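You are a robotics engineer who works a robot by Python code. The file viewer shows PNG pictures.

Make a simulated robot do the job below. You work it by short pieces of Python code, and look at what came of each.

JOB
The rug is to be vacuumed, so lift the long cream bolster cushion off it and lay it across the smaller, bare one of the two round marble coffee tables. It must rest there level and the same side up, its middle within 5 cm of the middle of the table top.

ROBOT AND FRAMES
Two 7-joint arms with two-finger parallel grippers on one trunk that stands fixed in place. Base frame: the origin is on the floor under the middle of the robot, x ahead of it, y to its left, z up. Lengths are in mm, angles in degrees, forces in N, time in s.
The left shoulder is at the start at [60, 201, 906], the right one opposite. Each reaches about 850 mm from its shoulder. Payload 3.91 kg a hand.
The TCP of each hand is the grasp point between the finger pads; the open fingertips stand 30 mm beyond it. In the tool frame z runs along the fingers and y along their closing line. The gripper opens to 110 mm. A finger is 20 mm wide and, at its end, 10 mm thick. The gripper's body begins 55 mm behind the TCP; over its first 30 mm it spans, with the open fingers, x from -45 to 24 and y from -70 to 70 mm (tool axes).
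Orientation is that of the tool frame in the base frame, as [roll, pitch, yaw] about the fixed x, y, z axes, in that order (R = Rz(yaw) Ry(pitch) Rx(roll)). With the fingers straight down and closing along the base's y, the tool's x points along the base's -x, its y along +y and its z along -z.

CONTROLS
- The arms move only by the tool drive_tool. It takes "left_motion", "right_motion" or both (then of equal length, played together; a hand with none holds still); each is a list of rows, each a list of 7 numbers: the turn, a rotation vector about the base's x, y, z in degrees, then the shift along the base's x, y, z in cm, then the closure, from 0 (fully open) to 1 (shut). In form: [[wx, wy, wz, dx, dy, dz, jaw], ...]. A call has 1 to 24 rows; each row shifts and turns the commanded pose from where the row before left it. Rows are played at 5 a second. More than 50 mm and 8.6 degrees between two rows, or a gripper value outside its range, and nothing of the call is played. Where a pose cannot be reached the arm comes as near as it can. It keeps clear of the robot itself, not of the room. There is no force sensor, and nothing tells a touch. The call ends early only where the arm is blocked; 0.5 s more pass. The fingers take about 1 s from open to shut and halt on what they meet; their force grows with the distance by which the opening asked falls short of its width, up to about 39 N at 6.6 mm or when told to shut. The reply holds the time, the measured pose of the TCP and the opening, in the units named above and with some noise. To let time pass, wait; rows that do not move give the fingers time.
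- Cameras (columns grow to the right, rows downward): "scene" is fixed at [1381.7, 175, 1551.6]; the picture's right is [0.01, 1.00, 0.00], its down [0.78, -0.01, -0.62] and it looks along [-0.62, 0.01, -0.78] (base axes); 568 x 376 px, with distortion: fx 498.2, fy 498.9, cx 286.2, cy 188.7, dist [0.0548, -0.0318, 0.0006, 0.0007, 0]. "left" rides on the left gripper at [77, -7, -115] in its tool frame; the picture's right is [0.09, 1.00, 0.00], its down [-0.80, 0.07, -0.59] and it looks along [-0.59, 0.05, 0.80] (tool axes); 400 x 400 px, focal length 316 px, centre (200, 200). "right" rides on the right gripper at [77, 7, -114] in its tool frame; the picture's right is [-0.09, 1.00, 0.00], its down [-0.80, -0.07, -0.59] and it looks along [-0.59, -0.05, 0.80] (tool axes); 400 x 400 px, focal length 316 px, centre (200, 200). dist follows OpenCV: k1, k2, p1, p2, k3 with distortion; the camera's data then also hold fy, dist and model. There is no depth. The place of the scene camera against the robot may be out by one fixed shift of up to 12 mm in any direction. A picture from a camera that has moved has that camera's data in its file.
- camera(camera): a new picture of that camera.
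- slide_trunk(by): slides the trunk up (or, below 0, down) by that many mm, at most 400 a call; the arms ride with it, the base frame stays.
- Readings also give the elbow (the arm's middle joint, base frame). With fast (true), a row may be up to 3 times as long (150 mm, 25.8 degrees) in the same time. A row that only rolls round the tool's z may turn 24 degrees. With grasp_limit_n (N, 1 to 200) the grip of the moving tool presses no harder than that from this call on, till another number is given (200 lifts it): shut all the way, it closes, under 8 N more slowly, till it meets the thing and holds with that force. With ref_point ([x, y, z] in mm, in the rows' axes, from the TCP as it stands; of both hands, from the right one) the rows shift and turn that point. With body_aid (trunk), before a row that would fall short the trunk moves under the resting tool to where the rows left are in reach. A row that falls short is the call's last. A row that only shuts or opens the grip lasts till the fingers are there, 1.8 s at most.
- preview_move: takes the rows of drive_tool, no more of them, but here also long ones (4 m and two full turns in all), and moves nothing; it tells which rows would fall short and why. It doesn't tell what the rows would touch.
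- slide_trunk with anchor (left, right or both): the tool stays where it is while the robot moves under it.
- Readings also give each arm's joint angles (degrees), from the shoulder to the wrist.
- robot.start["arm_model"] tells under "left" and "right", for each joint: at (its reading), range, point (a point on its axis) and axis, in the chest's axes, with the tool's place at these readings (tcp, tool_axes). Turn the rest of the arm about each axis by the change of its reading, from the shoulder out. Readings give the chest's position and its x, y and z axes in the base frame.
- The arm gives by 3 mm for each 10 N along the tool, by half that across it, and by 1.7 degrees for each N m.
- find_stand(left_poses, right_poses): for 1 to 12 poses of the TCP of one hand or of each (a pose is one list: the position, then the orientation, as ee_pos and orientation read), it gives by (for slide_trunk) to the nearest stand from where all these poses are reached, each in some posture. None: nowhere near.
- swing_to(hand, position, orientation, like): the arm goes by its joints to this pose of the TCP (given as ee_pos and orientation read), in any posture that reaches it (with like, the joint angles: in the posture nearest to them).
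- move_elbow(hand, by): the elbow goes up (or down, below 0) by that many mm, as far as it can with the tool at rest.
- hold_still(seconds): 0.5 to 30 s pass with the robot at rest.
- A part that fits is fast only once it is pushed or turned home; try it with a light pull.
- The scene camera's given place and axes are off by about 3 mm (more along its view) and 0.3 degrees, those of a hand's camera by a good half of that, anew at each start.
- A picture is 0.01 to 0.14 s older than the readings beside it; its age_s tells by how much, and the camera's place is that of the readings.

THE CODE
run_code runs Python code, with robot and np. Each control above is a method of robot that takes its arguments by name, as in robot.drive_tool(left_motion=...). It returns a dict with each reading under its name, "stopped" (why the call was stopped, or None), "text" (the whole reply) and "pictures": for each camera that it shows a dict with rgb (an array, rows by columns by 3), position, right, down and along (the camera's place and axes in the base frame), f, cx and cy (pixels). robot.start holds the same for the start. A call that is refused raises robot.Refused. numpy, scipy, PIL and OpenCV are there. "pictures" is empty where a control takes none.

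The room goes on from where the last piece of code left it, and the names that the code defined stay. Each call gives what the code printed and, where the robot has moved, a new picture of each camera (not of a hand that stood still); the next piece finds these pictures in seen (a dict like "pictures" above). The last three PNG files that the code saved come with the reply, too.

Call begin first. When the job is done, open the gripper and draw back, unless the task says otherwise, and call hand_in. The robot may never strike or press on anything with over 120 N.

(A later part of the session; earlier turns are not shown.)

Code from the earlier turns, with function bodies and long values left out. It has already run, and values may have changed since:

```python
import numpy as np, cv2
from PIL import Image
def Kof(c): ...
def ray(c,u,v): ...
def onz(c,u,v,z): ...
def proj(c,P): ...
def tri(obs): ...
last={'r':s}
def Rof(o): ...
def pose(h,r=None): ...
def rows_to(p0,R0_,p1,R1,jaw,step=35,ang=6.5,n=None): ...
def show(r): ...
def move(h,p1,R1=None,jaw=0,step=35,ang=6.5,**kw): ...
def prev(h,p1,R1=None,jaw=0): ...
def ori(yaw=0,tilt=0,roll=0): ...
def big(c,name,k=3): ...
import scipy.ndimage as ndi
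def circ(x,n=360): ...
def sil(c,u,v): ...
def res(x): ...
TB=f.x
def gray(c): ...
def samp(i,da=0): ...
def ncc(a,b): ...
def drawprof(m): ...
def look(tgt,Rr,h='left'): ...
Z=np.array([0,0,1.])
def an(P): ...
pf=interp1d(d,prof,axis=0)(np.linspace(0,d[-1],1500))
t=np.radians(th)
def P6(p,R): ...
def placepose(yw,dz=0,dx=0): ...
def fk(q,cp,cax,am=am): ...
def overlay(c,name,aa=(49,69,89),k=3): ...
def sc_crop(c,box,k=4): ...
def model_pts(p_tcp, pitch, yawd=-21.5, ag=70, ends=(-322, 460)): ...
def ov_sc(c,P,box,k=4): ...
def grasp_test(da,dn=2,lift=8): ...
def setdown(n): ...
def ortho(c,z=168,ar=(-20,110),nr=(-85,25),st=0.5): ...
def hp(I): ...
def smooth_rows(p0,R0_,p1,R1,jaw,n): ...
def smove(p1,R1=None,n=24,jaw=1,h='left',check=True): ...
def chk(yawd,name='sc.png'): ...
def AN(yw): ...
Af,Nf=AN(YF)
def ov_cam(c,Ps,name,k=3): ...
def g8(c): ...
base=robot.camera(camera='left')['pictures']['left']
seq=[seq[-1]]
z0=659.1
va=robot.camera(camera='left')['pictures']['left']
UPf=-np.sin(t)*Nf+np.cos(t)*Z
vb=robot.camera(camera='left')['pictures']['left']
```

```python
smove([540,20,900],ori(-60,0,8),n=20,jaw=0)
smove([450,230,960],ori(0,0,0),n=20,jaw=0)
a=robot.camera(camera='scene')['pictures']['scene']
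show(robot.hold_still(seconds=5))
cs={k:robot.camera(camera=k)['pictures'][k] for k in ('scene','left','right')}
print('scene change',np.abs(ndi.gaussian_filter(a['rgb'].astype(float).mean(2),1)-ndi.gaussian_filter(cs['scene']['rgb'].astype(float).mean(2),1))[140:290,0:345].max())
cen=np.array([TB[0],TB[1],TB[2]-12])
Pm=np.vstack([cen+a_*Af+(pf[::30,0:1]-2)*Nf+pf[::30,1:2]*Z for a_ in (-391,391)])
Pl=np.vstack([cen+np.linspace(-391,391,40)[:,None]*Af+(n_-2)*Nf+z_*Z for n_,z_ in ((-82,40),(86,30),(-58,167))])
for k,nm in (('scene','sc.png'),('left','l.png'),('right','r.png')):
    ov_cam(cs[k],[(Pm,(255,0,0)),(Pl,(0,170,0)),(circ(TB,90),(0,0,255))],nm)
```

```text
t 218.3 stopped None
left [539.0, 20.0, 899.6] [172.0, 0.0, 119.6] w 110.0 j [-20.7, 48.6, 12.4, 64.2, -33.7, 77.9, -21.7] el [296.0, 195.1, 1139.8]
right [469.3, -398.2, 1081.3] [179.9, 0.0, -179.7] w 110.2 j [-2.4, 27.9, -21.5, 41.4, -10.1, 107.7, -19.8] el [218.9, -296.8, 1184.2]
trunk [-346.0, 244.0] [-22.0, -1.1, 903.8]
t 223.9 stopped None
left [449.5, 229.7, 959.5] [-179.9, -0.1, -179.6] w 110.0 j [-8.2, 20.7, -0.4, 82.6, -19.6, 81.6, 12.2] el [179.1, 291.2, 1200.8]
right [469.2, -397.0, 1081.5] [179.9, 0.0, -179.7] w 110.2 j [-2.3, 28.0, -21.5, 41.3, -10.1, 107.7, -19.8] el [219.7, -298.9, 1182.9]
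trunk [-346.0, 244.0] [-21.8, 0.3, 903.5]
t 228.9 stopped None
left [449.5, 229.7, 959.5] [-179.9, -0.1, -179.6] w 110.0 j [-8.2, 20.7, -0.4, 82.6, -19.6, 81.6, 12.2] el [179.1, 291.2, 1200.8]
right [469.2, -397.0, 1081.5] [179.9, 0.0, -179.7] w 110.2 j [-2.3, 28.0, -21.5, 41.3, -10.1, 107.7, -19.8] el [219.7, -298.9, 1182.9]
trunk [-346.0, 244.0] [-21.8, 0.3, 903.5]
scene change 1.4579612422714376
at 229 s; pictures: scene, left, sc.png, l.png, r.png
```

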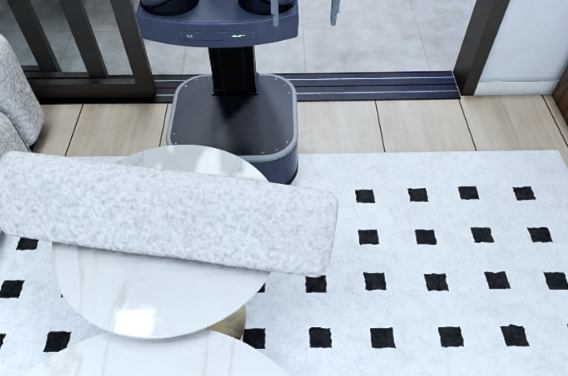

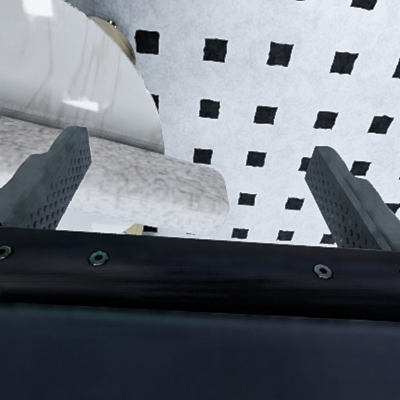

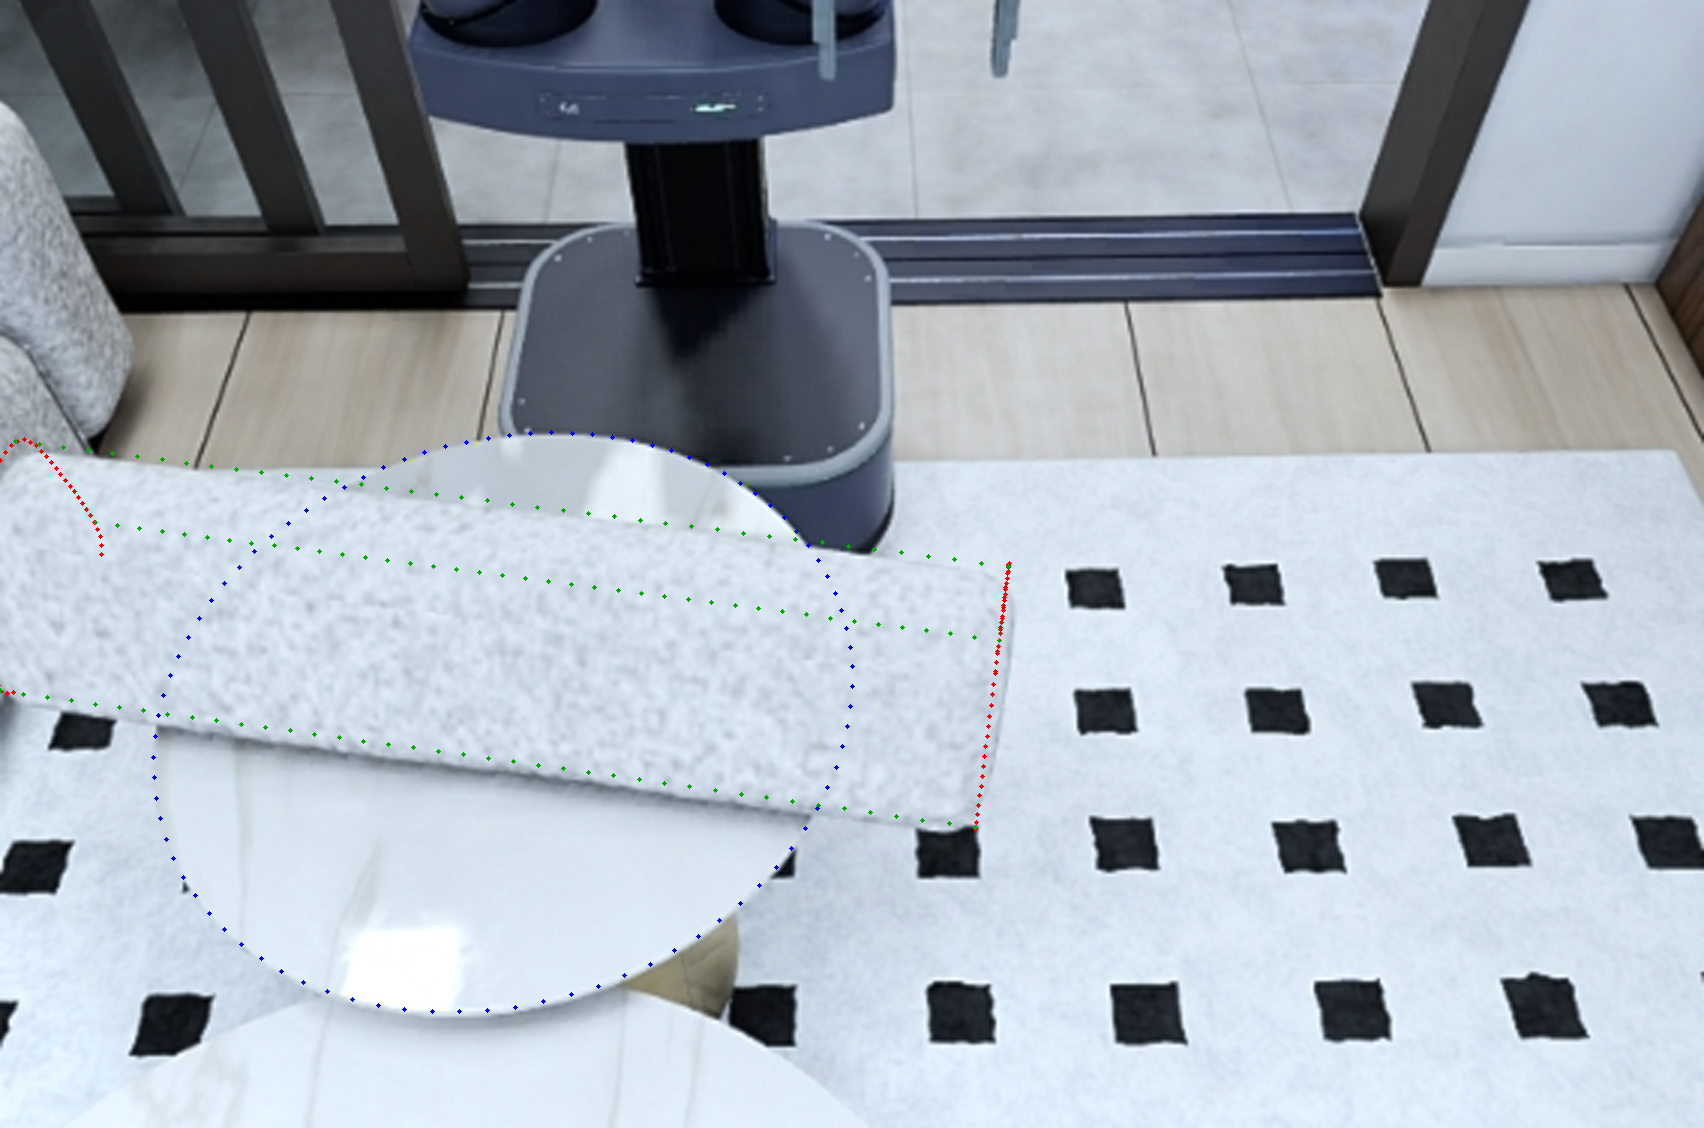

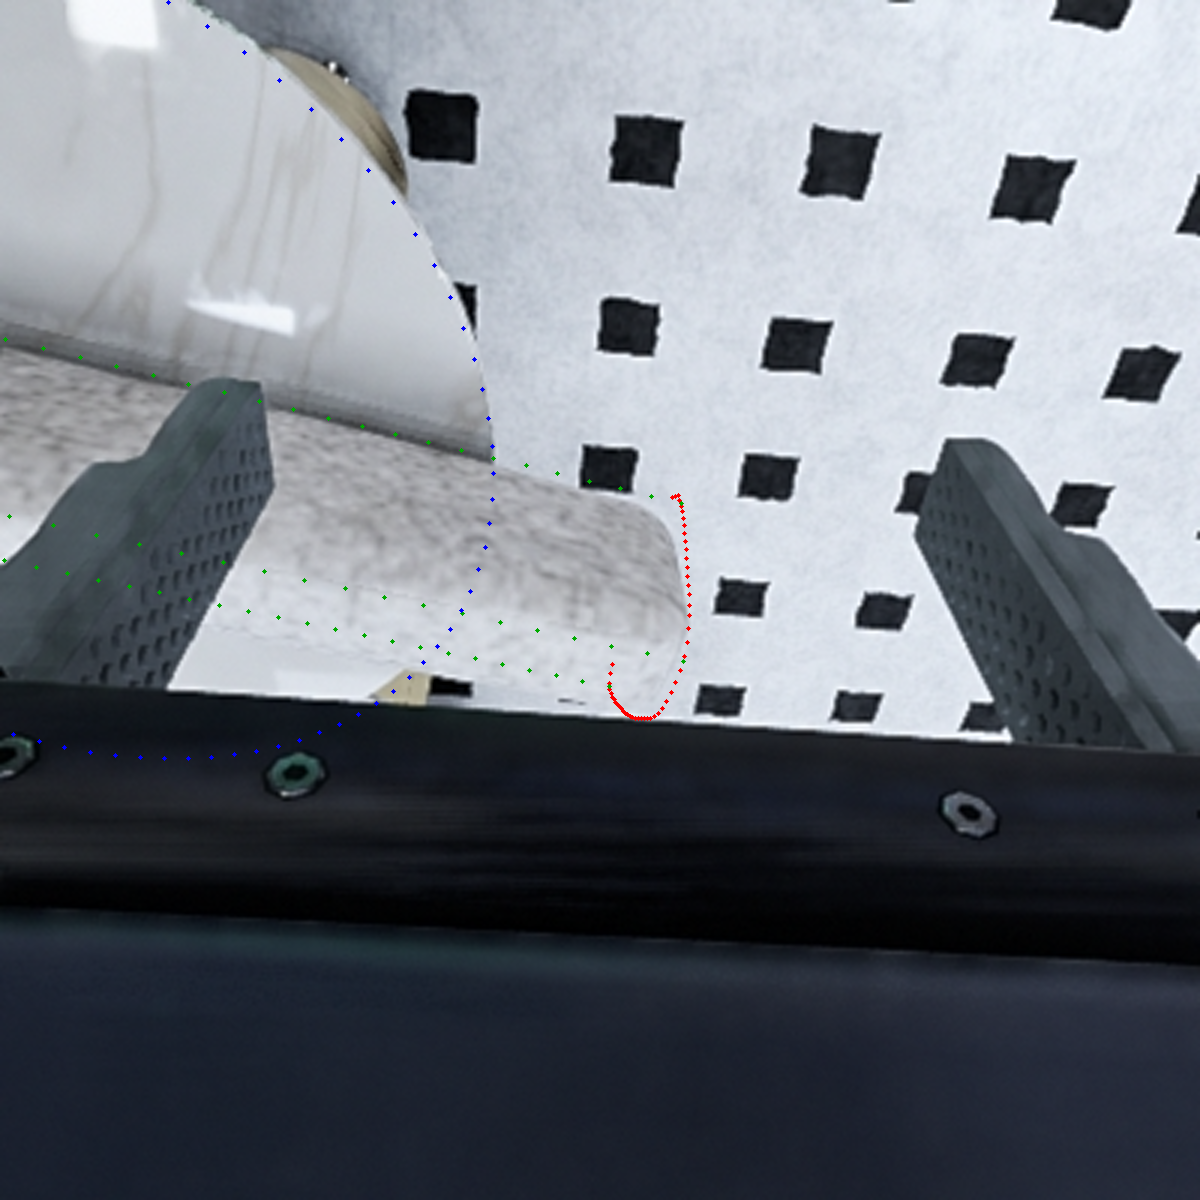

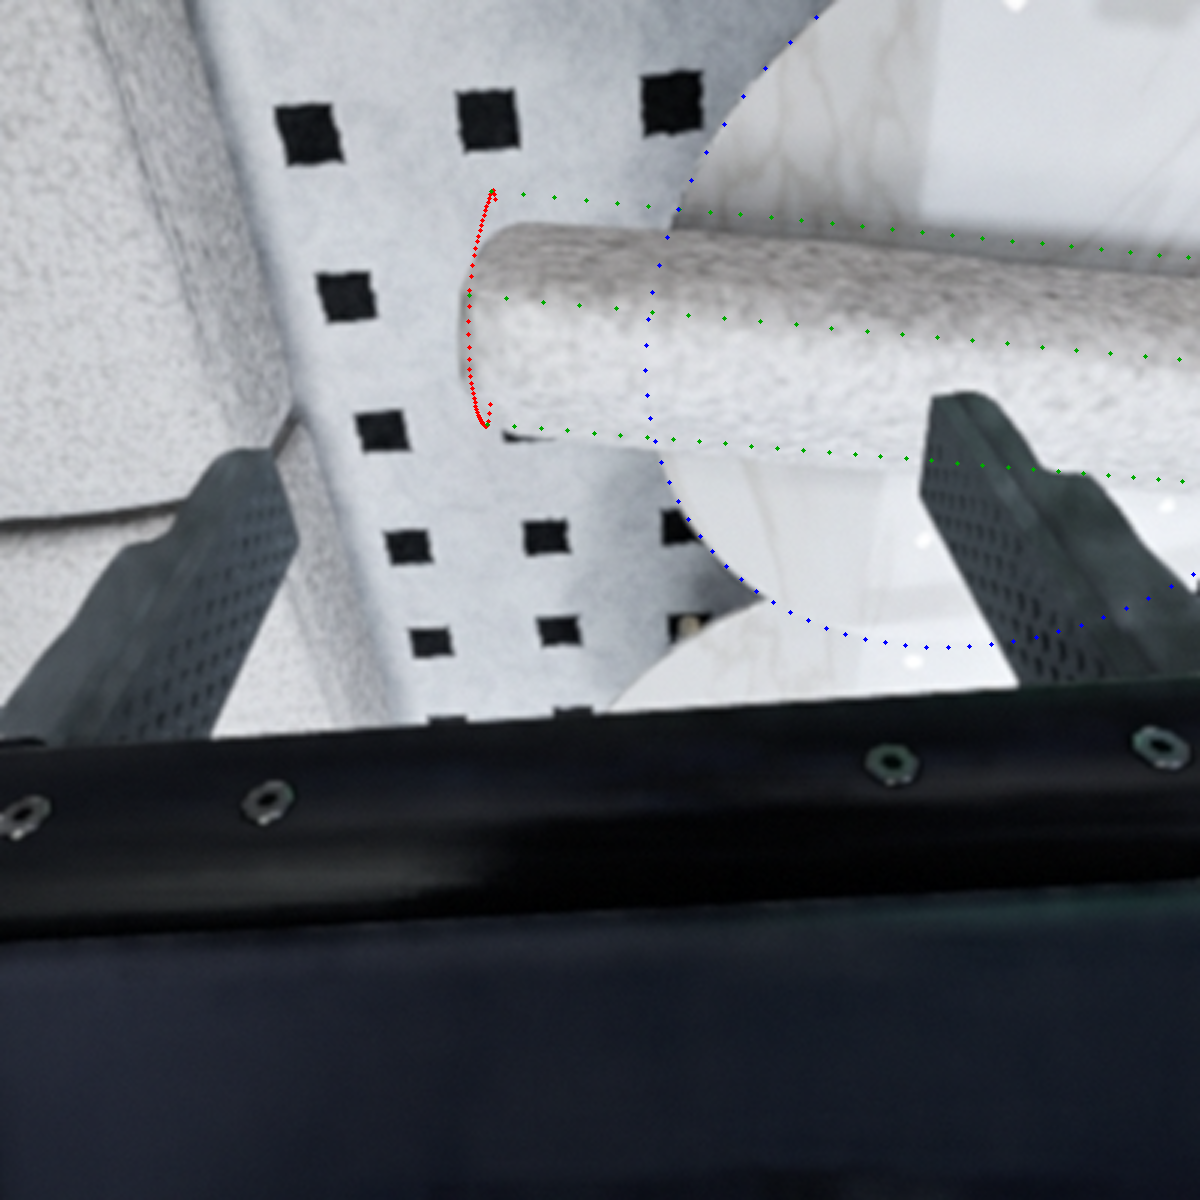

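Request:
hand_in()

```text
Handed in.
```

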